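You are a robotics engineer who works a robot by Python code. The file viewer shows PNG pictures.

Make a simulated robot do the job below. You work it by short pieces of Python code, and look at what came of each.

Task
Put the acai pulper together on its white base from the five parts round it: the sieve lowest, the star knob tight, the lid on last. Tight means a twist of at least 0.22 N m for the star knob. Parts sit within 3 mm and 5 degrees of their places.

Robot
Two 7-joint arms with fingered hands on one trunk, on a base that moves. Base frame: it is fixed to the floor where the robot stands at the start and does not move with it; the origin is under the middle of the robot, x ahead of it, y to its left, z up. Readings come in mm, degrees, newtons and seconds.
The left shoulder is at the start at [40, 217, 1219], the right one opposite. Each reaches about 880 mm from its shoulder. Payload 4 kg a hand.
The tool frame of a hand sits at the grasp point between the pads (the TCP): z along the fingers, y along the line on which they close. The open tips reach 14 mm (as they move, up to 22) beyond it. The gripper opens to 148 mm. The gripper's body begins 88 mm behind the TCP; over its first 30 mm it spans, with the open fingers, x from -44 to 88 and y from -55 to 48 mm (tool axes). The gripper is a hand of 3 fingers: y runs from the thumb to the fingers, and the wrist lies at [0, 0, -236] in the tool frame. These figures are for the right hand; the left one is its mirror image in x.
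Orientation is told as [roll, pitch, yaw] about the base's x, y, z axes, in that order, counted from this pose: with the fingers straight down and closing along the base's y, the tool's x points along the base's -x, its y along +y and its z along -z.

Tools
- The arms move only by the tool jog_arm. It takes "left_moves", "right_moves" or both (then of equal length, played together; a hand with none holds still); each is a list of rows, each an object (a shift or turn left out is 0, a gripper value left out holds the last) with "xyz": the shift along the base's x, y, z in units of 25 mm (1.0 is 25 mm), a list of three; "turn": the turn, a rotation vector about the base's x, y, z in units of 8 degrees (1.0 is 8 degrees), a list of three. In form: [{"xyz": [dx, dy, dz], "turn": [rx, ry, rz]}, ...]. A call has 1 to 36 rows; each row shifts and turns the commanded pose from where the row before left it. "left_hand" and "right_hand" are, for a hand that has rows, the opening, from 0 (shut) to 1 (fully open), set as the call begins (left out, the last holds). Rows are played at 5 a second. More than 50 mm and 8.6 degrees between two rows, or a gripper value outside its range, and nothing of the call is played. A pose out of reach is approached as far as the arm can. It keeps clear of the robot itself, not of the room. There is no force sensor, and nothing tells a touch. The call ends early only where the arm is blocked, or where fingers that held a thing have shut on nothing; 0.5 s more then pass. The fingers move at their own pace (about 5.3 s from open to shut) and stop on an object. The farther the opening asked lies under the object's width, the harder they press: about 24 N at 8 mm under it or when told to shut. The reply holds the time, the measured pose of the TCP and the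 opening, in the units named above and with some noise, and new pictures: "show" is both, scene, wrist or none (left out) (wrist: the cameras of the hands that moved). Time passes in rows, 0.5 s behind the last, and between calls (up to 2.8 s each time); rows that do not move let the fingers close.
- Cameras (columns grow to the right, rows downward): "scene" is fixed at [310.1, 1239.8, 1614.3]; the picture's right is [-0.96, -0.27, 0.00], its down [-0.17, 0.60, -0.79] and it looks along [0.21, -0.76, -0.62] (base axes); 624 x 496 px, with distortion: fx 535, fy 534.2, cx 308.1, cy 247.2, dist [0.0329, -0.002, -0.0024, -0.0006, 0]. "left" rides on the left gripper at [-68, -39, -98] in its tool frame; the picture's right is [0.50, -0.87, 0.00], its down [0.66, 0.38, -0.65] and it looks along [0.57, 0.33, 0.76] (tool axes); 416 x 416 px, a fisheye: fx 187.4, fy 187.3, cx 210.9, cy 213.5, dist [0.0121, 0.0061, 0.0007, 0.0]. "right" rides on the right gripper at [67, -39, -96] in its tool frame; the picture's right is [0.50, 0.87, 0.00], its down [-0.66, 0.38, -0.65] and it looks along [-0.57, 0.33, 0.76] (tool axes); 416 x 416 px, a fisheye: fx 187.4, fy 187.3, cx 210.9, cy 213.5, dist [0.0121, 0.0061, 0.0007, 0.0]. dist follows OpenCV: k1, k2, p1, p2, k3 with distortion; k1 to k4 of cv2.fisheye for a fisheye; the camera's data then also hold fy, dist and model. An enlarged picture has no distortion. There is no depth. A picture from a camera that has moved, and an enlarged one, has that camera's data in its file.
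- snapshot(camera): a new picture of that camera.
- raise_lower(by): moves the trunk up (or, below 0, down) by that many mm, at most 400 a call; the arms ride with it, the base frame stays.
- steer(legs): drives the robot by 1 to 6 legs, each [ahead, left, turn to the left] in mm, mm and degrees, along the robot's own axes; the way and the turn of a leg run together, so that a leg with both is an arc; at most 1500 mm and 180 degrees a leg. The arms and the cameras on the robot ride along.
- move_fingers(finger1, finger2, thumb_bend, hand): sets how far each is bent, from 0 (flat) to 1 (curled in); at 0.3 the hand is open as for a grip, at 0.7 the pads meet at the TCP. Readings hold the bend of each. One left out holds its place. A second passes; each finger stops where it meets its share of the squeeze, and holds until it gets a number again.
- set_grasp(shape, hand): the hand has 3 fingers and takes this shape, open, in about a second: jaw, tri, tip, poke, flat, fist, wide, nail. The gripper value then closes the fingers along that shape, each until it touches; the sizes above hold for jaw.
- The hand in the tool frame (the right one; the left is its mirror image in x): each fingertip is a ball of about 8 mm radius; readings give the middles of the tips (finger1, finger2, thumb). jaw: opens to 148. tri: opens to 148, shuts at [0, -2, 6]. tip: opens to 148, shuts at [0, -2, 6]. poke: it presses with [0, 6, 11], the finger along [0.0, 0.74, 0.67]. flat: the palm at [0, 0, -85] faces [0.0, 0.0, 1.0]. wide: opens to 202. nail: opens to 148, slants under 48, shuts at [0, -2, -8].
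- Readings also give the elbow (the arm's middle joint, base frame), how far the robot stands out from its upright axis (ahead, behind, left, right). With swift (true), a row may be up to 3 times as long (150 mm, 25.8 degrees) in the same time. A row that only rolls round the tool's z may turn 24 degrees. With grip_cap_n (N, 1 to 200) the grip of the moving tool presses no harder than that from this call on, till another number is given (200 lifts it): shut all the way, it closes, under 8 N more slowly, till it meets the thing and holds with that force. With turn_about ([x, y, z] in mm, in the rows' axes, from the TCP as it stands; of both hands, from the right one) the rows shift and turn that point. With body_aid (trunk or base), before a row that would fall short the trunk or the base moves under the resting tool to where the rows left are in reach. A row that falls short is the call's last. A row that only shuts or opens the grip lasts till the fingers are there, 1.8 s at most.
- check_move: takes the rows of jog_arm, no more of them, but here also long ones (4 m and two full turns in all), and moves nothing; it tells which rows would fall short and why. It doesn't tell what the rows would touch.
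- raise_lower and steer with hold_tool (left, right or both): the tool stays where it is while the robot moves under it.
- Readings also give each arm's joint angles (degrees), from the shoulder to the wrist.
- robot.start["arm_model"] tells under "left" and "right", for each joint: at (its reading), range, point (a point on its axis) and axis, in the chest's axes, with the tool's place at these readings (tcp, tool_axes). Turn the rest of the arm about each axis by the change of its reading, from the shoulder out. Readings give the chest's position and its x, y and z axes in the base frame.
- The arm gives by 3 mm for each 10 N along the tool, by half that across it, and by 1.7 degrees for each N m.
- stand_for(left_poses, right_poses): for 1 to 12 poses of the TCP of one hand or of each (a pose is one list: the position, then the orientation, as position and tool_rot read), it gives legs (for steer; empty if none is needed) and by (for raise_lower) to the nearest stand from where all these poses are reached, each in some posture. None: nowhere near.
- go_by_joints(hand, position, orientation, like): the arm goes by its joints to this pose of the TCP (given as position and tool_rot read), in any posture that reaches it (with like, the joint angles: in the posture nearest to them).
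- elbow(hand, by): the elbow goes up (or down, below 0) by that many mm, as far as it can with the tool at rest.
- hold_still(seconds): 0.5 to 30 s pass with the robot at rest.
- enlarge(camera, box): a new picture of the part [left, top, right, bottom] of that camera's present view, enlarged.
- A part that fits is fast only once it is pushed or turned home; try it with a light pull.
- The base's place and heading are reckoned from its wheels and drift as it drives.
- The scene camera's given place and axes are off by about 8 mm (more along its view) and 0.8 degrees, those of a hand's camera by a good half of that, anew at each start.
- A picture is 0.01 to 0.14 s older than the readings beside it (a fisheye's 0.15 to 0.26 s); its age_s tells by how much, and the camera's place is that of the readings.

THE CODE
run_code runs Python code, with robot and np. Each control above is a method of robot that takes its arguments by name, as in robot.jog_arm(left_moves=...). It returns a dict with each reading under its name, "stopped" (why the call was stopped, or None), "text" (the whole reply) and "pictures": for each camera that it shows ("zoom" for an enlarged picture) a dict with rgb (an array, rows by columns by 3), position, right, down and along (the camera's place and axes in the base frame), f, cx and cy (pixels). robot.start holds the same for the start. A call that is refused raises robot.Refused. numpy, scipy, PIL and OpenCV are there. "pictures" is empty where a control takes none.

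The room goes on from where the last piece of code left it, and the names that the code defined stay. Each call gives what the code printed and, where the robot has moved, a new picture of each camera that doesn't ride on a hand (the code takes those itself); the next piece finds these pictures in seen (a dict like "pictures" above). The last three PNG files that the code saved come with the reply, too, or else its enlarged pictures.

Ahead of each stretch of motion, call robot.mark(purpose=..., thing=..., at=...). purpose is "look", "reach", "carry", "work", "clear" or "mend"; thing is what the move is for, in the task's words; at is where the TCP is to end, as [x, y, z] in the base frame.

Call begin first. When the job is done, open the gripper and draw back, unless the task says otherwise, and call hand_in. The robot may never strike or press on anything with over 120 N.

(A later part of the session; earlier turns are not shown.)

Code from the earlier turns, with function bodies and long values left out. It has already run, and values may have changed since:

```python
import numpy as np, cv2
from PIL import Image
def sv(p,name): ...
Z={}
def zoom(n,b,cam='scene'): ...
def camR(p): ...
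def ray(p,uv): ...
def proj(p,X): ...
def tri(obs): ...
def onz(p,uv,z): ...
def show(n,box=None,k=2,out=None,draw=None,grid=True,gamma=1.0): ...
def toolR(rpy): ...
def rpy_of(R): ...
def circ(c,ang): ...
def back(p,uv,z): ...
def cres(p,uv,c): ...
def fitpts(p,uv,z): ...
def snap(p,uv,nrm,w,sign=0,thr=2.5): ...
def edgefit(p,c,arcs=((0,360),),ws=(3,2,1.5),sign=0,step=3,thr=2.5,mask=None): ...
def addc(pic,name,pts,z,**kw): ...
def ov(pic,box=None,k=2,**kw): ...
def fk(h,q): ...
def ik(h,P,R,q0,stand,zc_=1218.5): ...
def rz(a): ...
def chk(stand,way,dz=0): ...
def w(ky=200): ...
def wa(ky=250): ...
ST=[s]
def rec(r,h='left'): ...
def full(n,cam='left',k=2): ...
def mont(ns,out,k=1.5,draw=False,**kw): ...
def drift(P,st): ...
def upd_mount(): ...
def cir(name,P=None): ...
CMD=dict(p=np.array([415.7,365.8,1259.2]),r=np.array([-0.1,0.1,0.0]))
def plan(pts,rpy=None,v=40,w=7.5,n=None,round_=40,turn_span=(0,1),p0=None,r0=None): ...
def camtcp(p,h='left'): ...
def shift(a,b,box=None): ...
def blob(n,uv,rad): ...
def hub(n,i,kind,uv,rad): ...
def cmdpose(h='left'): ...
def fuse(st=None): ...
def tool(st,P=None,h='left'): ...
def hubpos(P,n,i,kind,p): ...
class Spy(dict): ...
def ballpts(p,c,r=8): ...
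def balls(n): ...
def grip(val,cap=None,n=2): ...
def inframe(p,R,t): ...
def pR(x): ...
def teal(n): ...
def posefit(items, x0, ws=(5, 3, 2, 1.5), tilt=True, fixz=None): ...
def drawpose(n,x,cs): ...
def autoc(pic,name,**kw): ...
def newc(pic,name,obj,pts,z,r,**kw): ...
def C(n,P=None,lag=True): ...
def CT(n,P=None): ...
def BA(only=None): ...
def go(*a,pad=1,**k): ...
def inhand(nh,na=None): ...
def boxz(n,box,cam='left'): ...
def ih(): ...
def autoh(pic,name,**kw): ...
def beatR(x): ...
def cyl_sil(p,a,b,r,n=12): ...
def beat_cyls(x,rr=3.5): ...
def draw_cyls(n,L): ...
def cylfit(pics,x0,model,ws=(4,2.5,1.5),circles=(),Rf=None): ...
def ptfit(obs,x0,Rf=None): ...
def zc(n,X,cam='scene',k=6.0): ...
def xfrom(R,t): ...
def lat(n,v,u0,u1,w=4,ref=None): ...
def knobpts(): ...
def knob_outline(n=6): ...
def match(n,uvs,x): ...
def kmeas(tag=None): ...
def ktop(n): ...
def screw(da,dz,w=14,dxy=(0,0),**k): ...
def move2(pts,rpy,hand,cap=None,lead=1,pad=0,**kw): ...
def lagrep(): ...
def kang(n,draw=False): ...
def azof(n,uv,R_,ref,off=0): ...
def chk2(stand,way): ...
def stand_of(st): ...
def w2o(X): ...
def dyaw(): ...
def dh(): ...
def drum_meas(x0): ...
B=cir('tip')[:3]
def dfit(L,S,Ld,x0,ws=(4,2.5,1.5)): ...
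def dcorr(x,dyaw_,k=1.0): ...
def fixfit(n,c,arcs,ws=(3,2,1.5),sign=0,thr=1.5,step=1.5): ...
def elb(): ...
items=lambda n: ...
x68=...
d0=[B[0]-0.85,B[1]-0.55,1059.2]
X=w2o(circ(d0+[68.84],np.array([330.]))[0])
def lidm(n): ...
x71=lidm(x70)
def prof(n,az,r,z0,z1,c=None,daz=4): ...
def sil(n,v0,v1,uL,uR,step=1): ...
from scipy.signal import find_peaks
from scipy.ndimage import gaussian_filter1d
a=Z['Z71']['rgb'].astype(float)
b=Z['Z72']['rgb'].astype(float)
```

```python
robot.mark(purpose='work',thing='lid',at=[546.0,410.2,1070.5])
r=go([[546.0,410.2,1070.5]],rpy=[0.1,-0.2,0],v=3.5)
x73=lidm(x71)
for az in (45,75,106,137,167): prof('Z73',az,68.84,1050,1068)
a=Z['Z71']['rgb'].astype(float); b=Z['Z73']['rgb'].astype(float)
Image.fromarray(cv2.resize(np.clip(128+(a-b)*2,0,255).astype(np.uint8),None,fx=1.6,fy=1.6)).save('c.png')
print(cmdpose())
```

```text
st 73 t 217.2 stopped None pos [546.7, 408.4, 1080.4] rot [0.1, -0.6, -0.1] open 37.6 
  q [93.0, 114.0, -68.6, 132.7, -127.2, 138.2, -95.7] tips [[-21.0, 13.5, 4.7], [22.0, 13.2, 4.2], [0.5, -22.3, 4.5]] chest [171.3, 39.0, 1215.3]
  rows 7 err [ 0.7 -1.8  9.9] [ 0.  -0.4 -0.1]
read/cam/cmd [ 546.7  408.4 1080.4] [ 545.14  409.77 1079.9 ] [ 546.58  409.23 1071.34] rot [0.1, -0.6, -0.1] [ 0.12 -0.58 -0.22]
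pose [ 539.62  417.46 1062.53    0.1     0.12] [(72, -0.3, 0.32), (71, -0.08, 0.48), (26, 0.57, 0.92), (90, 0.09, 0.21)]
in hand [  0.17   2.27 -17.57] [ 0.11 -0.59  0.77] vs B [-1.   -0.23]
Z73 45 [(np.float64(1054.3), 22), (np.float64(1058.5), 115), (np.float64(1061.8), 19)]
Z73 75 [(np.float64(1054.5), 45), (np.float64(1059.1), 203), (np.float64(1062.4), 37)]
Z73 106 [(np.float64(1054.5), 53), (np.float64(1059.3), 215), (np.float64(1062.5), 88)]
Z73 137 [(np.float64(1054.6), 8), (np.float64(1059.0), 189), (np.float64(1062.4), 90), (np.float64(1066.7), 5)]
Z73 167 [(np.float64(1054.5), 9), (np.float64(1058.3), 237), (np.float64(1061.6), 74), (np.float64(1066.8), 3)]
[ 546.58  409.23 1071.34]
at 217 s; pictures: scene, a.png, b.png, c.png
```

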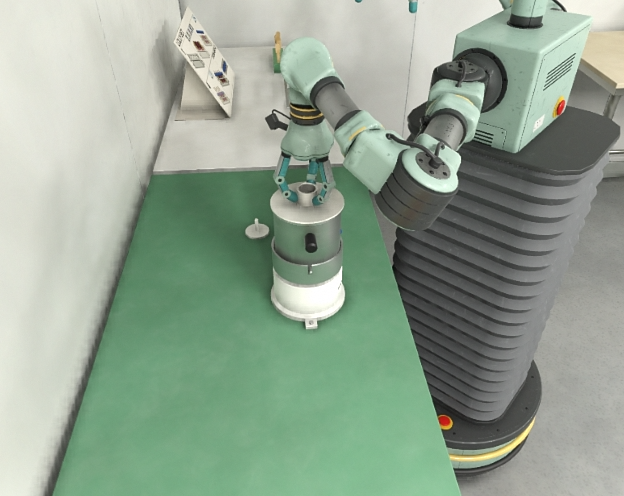

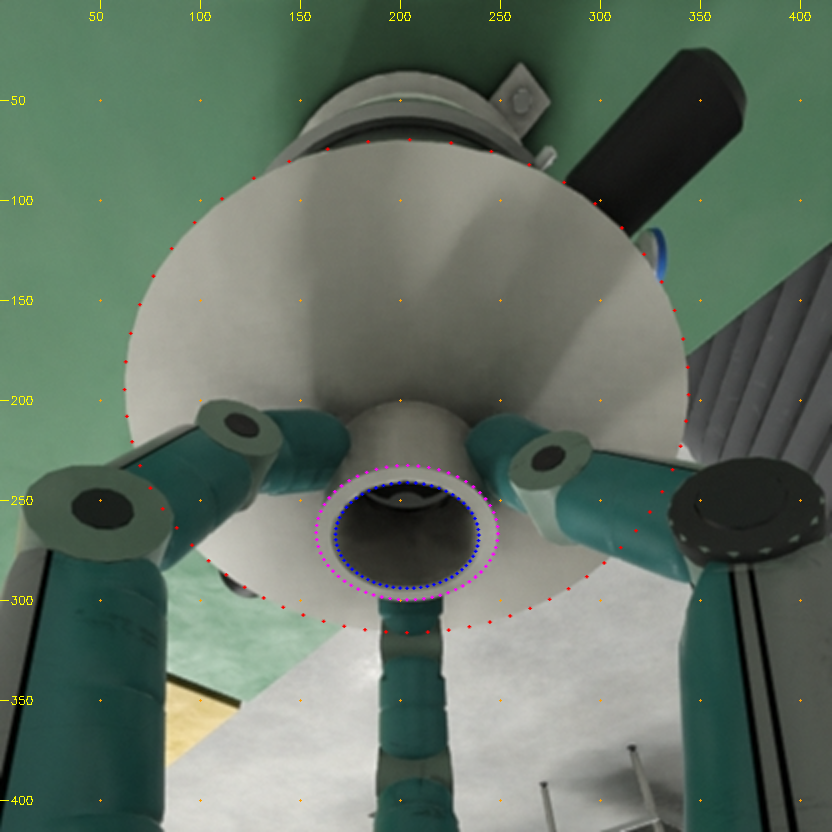

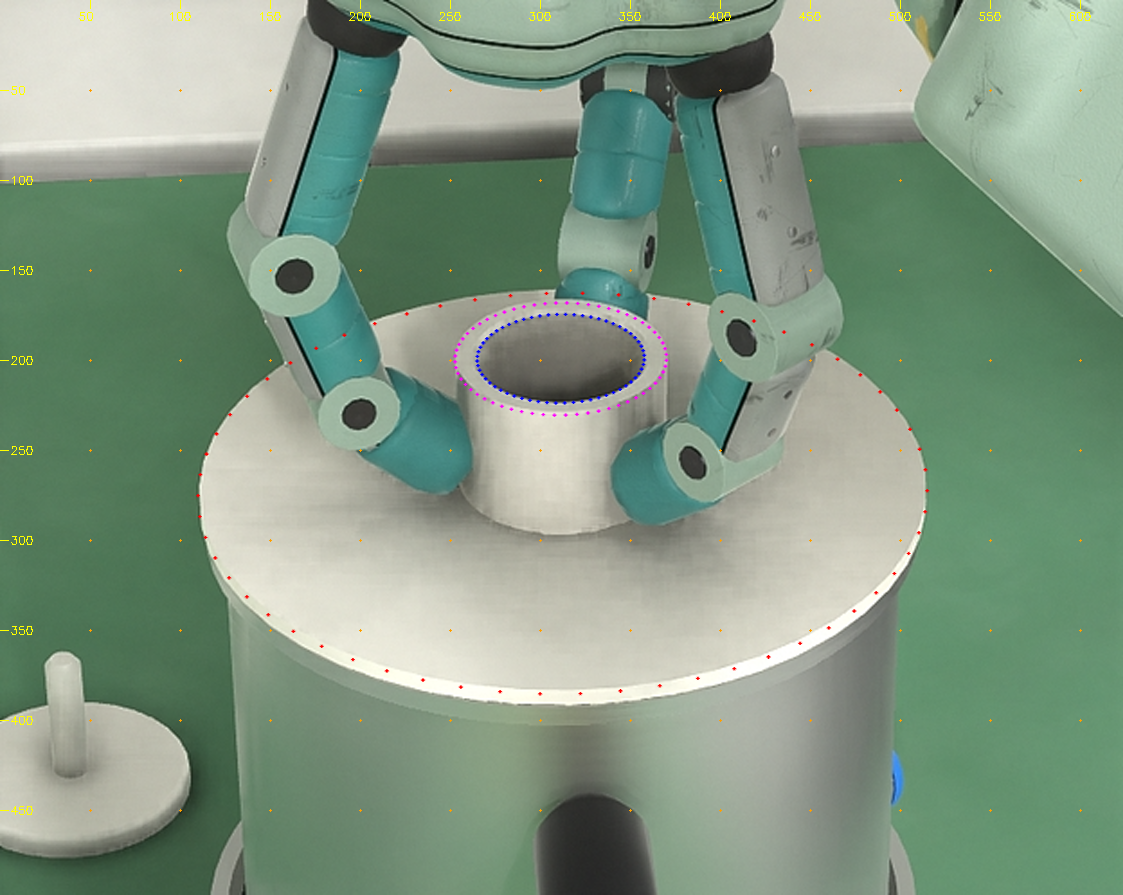

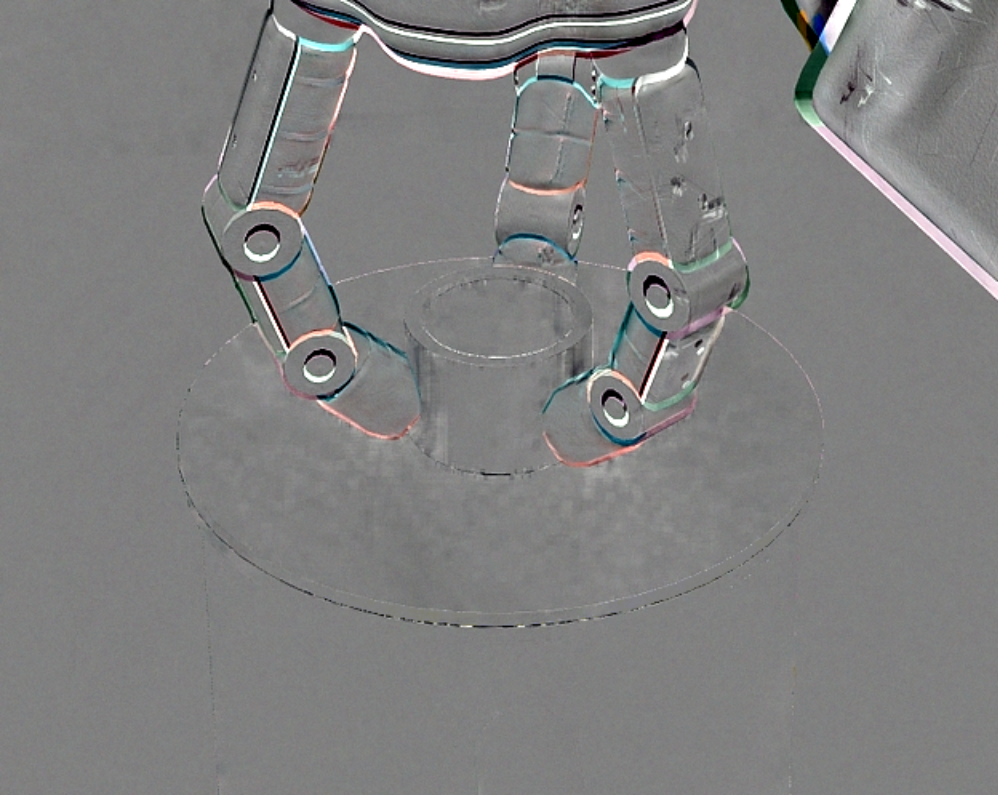

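```python
show('L68z',[155,205,255,300],k=9,out='a',draw=drawpose('L68z',x68,[(0,16),(-3,16),(-7,16),(-11,16)]),gamma=0.7)
zc('L73t',w2o([B[0]-1,B[1],1075]),cam='left',k=6)
show('L73t',k=2.2,out='b',draw=drawpose('L73t',x73,[(-3,16)]),gamma=0.55);
```

```text
at 217 s; pictures: a.png, b.png
```

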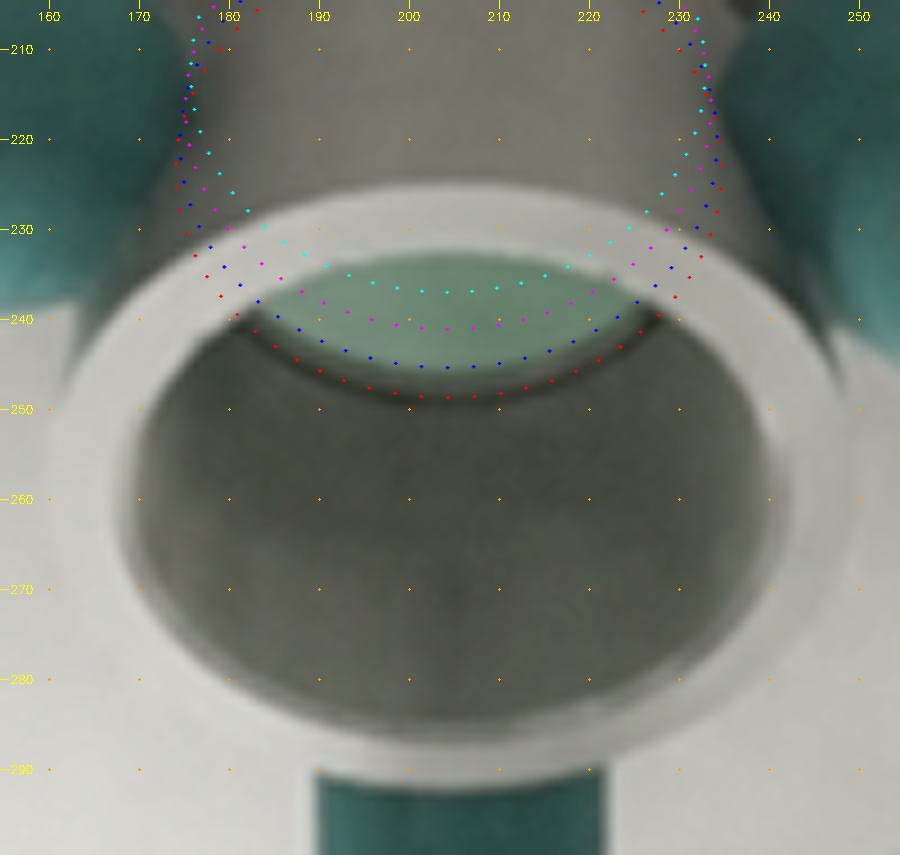

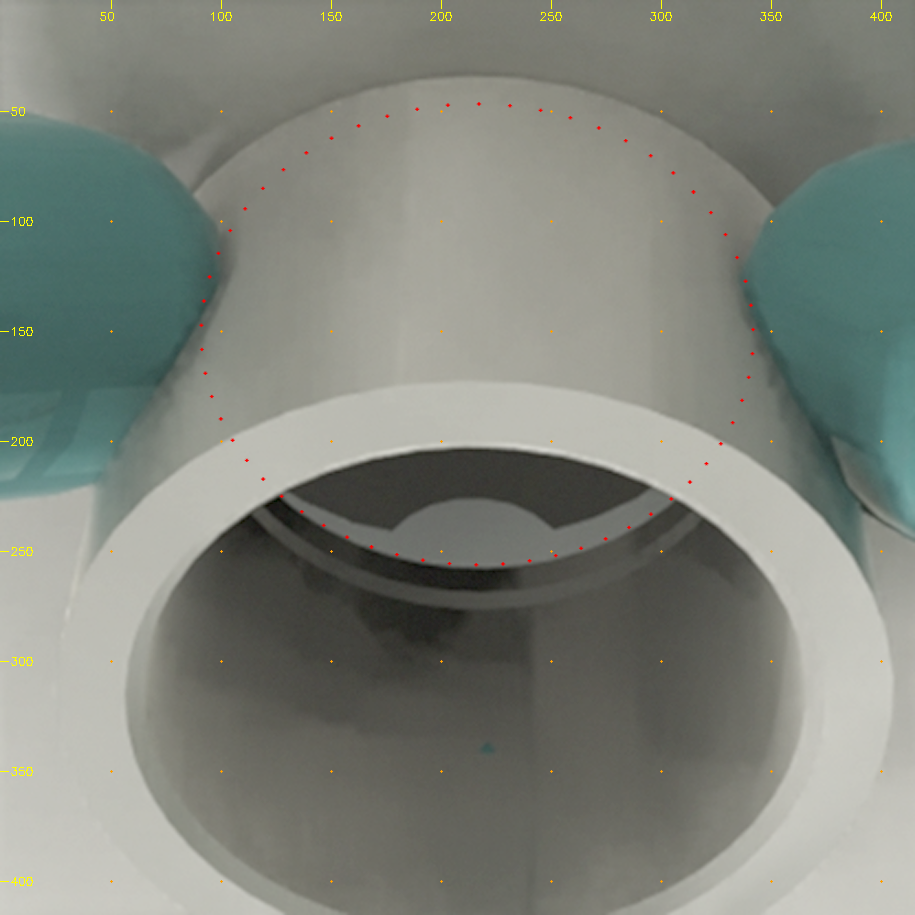

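```python
END=[546.0,410.2,1200]
robot.mark(purpose='clear',thing='lid',at=END)
rows,p1,r1=plan([END],v=28,p0=np.array([546.0,410.2,1079.0]))
print(robot.check_move(left_moves=[dict(xyz=[0,0,8.5/25])]+rows)['text'].split('\n')[0])
r=go([[546.0,410.2,1079.0]],v=4,pad=0)
rows=[dict(xyz=[0,0,0])]*2+rows
r=robot.jog_arm(left_moves=rows,left_hand=0.6); CMD['p']=p1; r['cmd']=(p1.copy(),r1.copy()); rec(r); elb()
k=len(ST)-1
zc('Z%d'%k,[B[0],B[1],1062],k=5.5)
for az in (45,75,106,137,167): prof('Z%d'%k,az,68.84,1050,1068)
zc('F',[B[0],B[1],960],k=2.8); show('F',k=1.8,out='b',grid=False)
full('L%d'%k,'left')
a=Z['Z73']['rgb'].astype(float); b=Z['Z%d'%k]['rgb'].astype(float)
Image.fromarray(cv2.resize(np.clip(128+(a-b)*2,0,255).astype(np.uint8),None,fx=1.6,fy=1.6)).save('c.png')
```

```text
every row is in reach
st 74 t 218.2 stopped None pos [547.0, 409.2, 1081.3] rot [0.2, -0.3, -0.1] open 38.0 
  q [92.4, 113.7, -67.8, 132.6, -127.0, 138.7, -95.8] tips [[-21.0, 13.5, 4.7], [22.0, 13.2, 4.2], [0.5, -22.3, 4.5]] chest [173.3, 40.0, 1216.6]
  rows 4 err [ 1.  -1.   2.3] [ 0.1 -0.1 -0.1]
st 75 t 221.8 stopped None pos [545.5, 409.5, 1201.2] rot [0.2, -0.2, -0.2] open 88.2 
  q [57.0, 118.2, -25.3, 120.8, -113.4, 142.1, -102.6] tips [[-44.5, 25.9, 5.9], [46.3, 26.9, 6.0], [0.5, -52.0, 6.0]] chest [174.1, 41.2, 1218.0]
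elbow [ 338.2  564.5 1328.3] swivel -9.0 radius 255.0 arm axis to rim 264.0
Z75 45 [(np.float64(1054.3), 16), (np.float64(1058.4), 120), (np.float64(1061.6), 67)]
Z75 75 [(np.float64(1054.5), 29), (np.float64(1059.0), 180), (np.float64(1062.3), 13)]
Z75 106 [(np.float64(1054.6), 38), (np.float64(1058.6), 104), (np.float64(1059.4), 182)]
Z75 137 [(np.float64(1054.7), 19), (np.float64(1059.0), 142)]
Z75 167 [(np.float64(1054.7), 12), (np.float64(1058.5), 213)]
at 222 s; pictures: scene, b.png, L75.png, c.png
```

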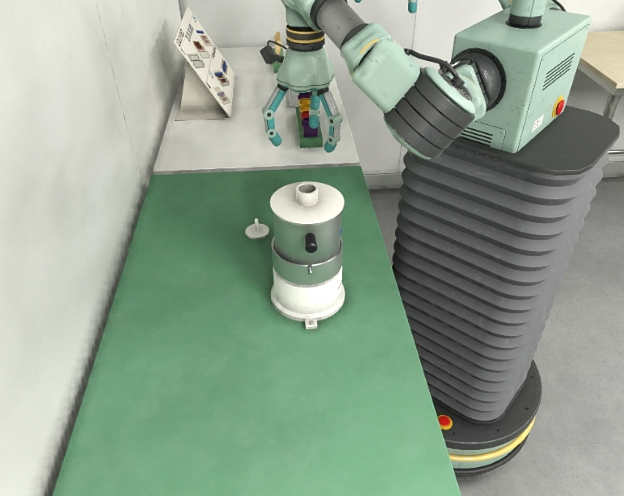

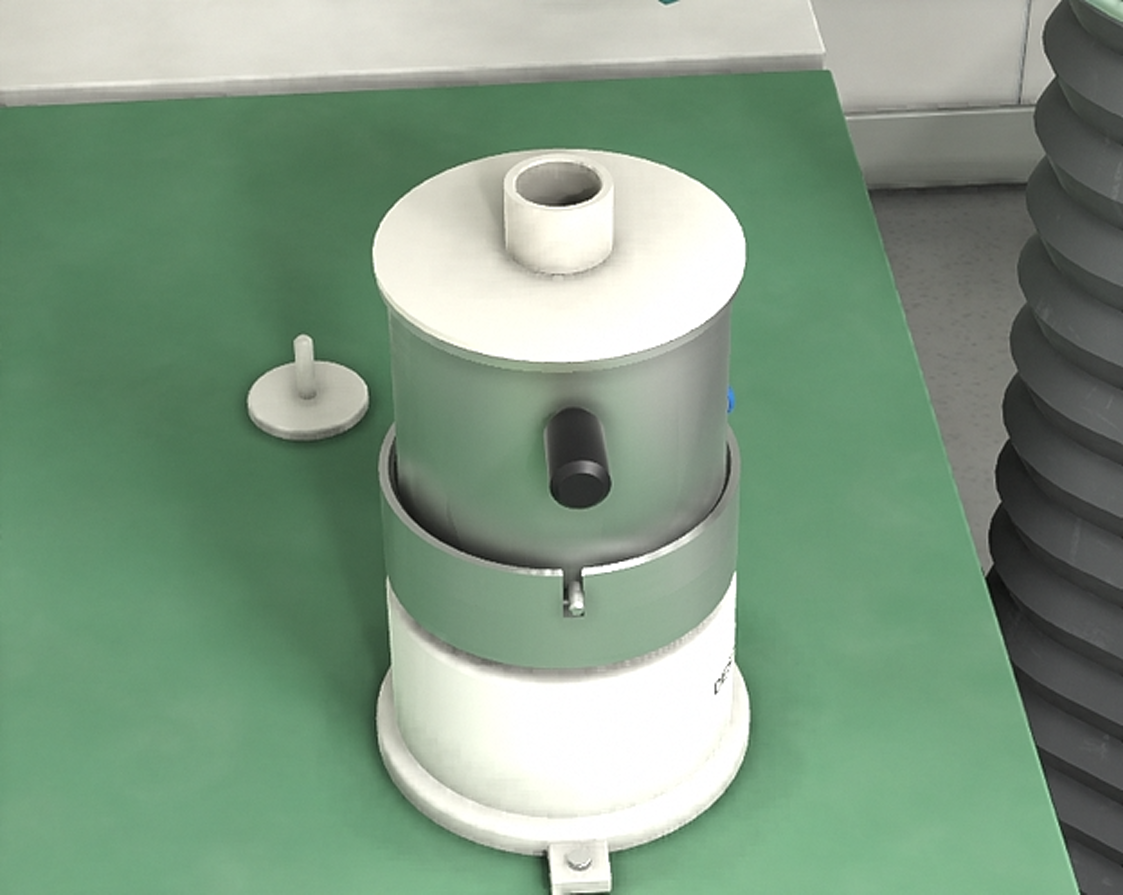

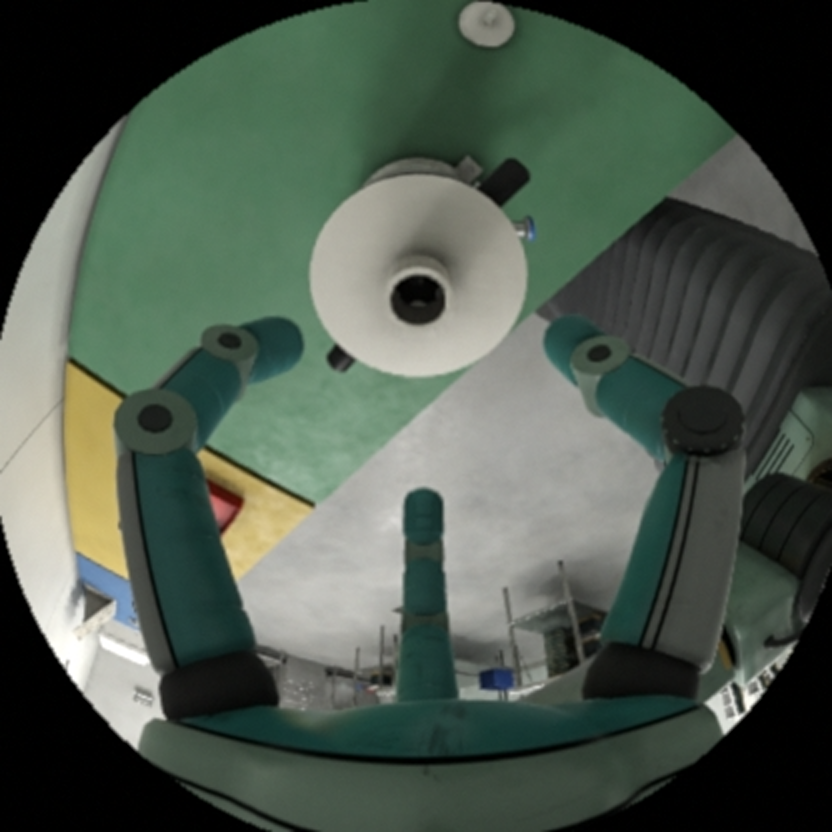

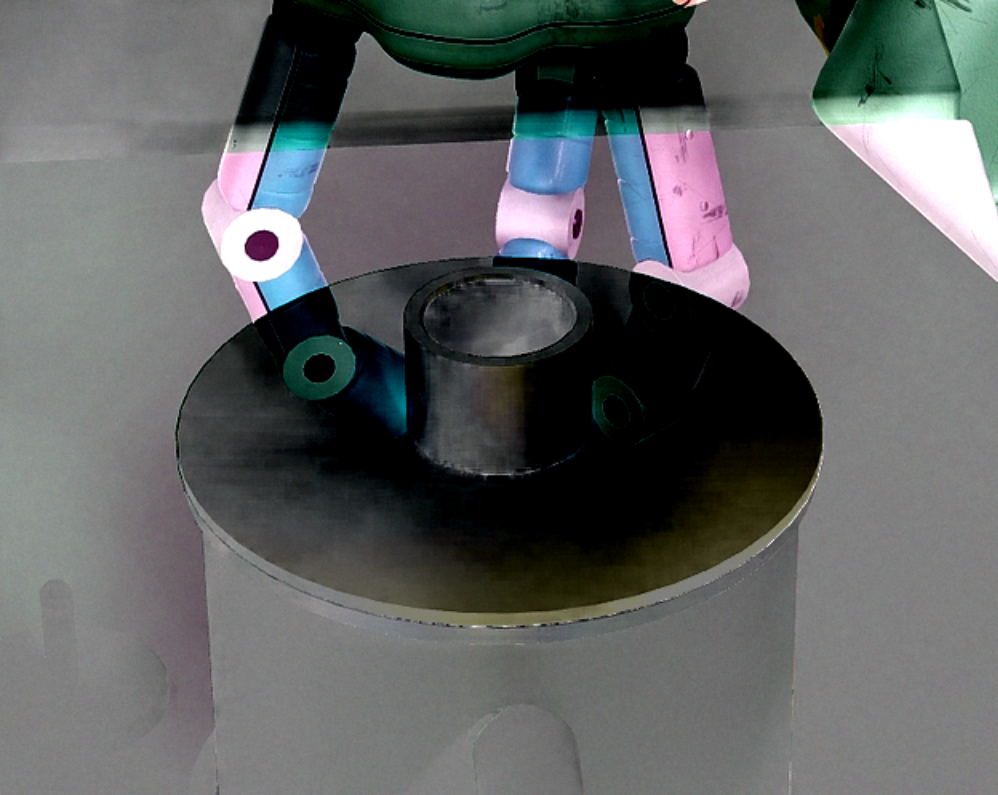

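```python
zc('L75z',w2o([B[0],B[1],1062]),cam='left',k=3)
x75=posefit([('L75z',0,69.8,0,None),('L75z',28,15.8,0,None),('Z75',0,69.8,0,[(190,380)]),('Z75',28,15.8,0,None)],x73)
print('lid vs axis',x75[:2]-B[:2],'top',x75[2],'tilt',x75[3:])
s0=robot.start['pictures']['scene']['rgb']; s1=robot.snapshot(camera='scene')['pictures']['scene']['rgb']
Image.fromarray(np.hstack([s0,s1])).save('a.png')
show('L75z',k=2,out='b',draw=drawpose('L75z',x75,[(0,69.8),(28,15.8)]));
```

```text
read/cam/cmd [ 545.5  409.5 1201.2] [ 545.25  408.87 1200.66] [ 546.45  409.08 1200.43] rot [0.2, -0.2, -0.2] [ 0.13 -0.11 -0.37]
pose [ 539.82  416.97 1062.57   -0.51   -0.19] [(54, 0.7, 0.7), (75, 0.13, 0.4), (48, 0.1, 0.26), (90, -0.35, 0.42)]
lid vs axis [-0.81 -0.72] top 1062.574386589967 tilt [-0.51 -0.19]
at 222 s; pictures: scene, a.png, b.png
```

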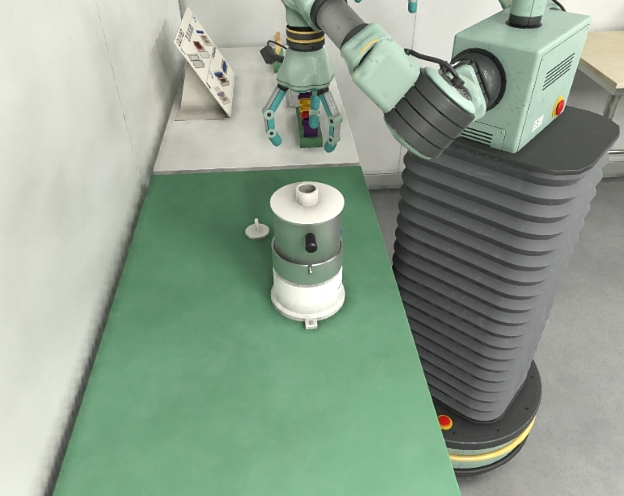

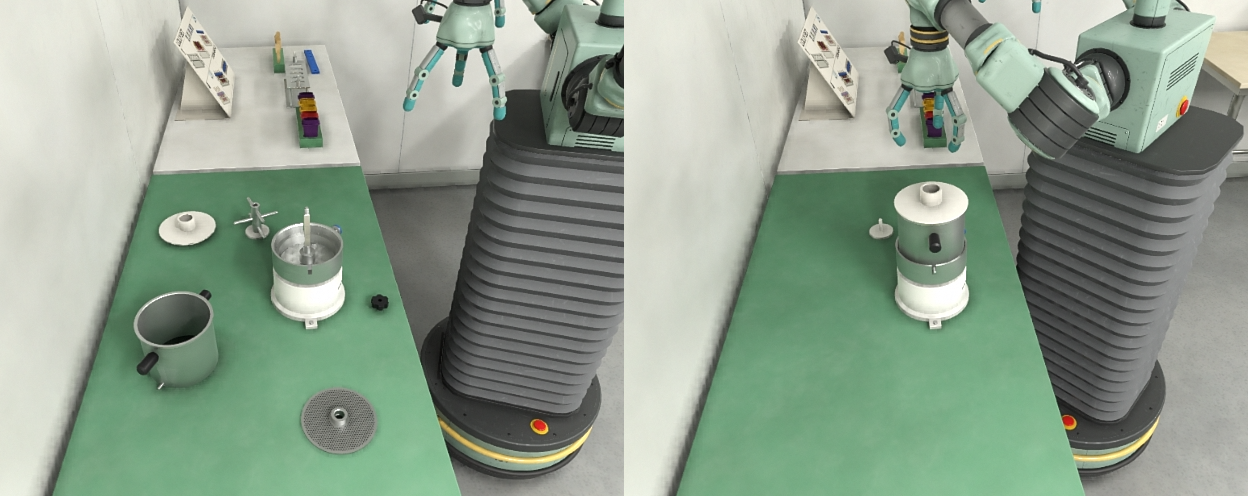

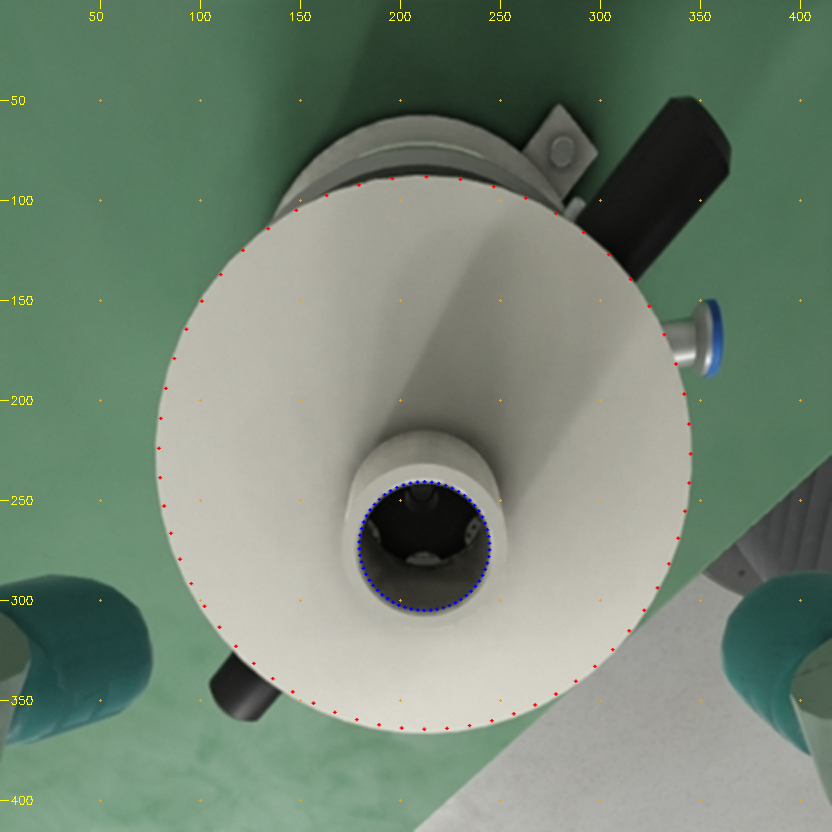

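Request:
hand_in()

```text
Handed in.
```

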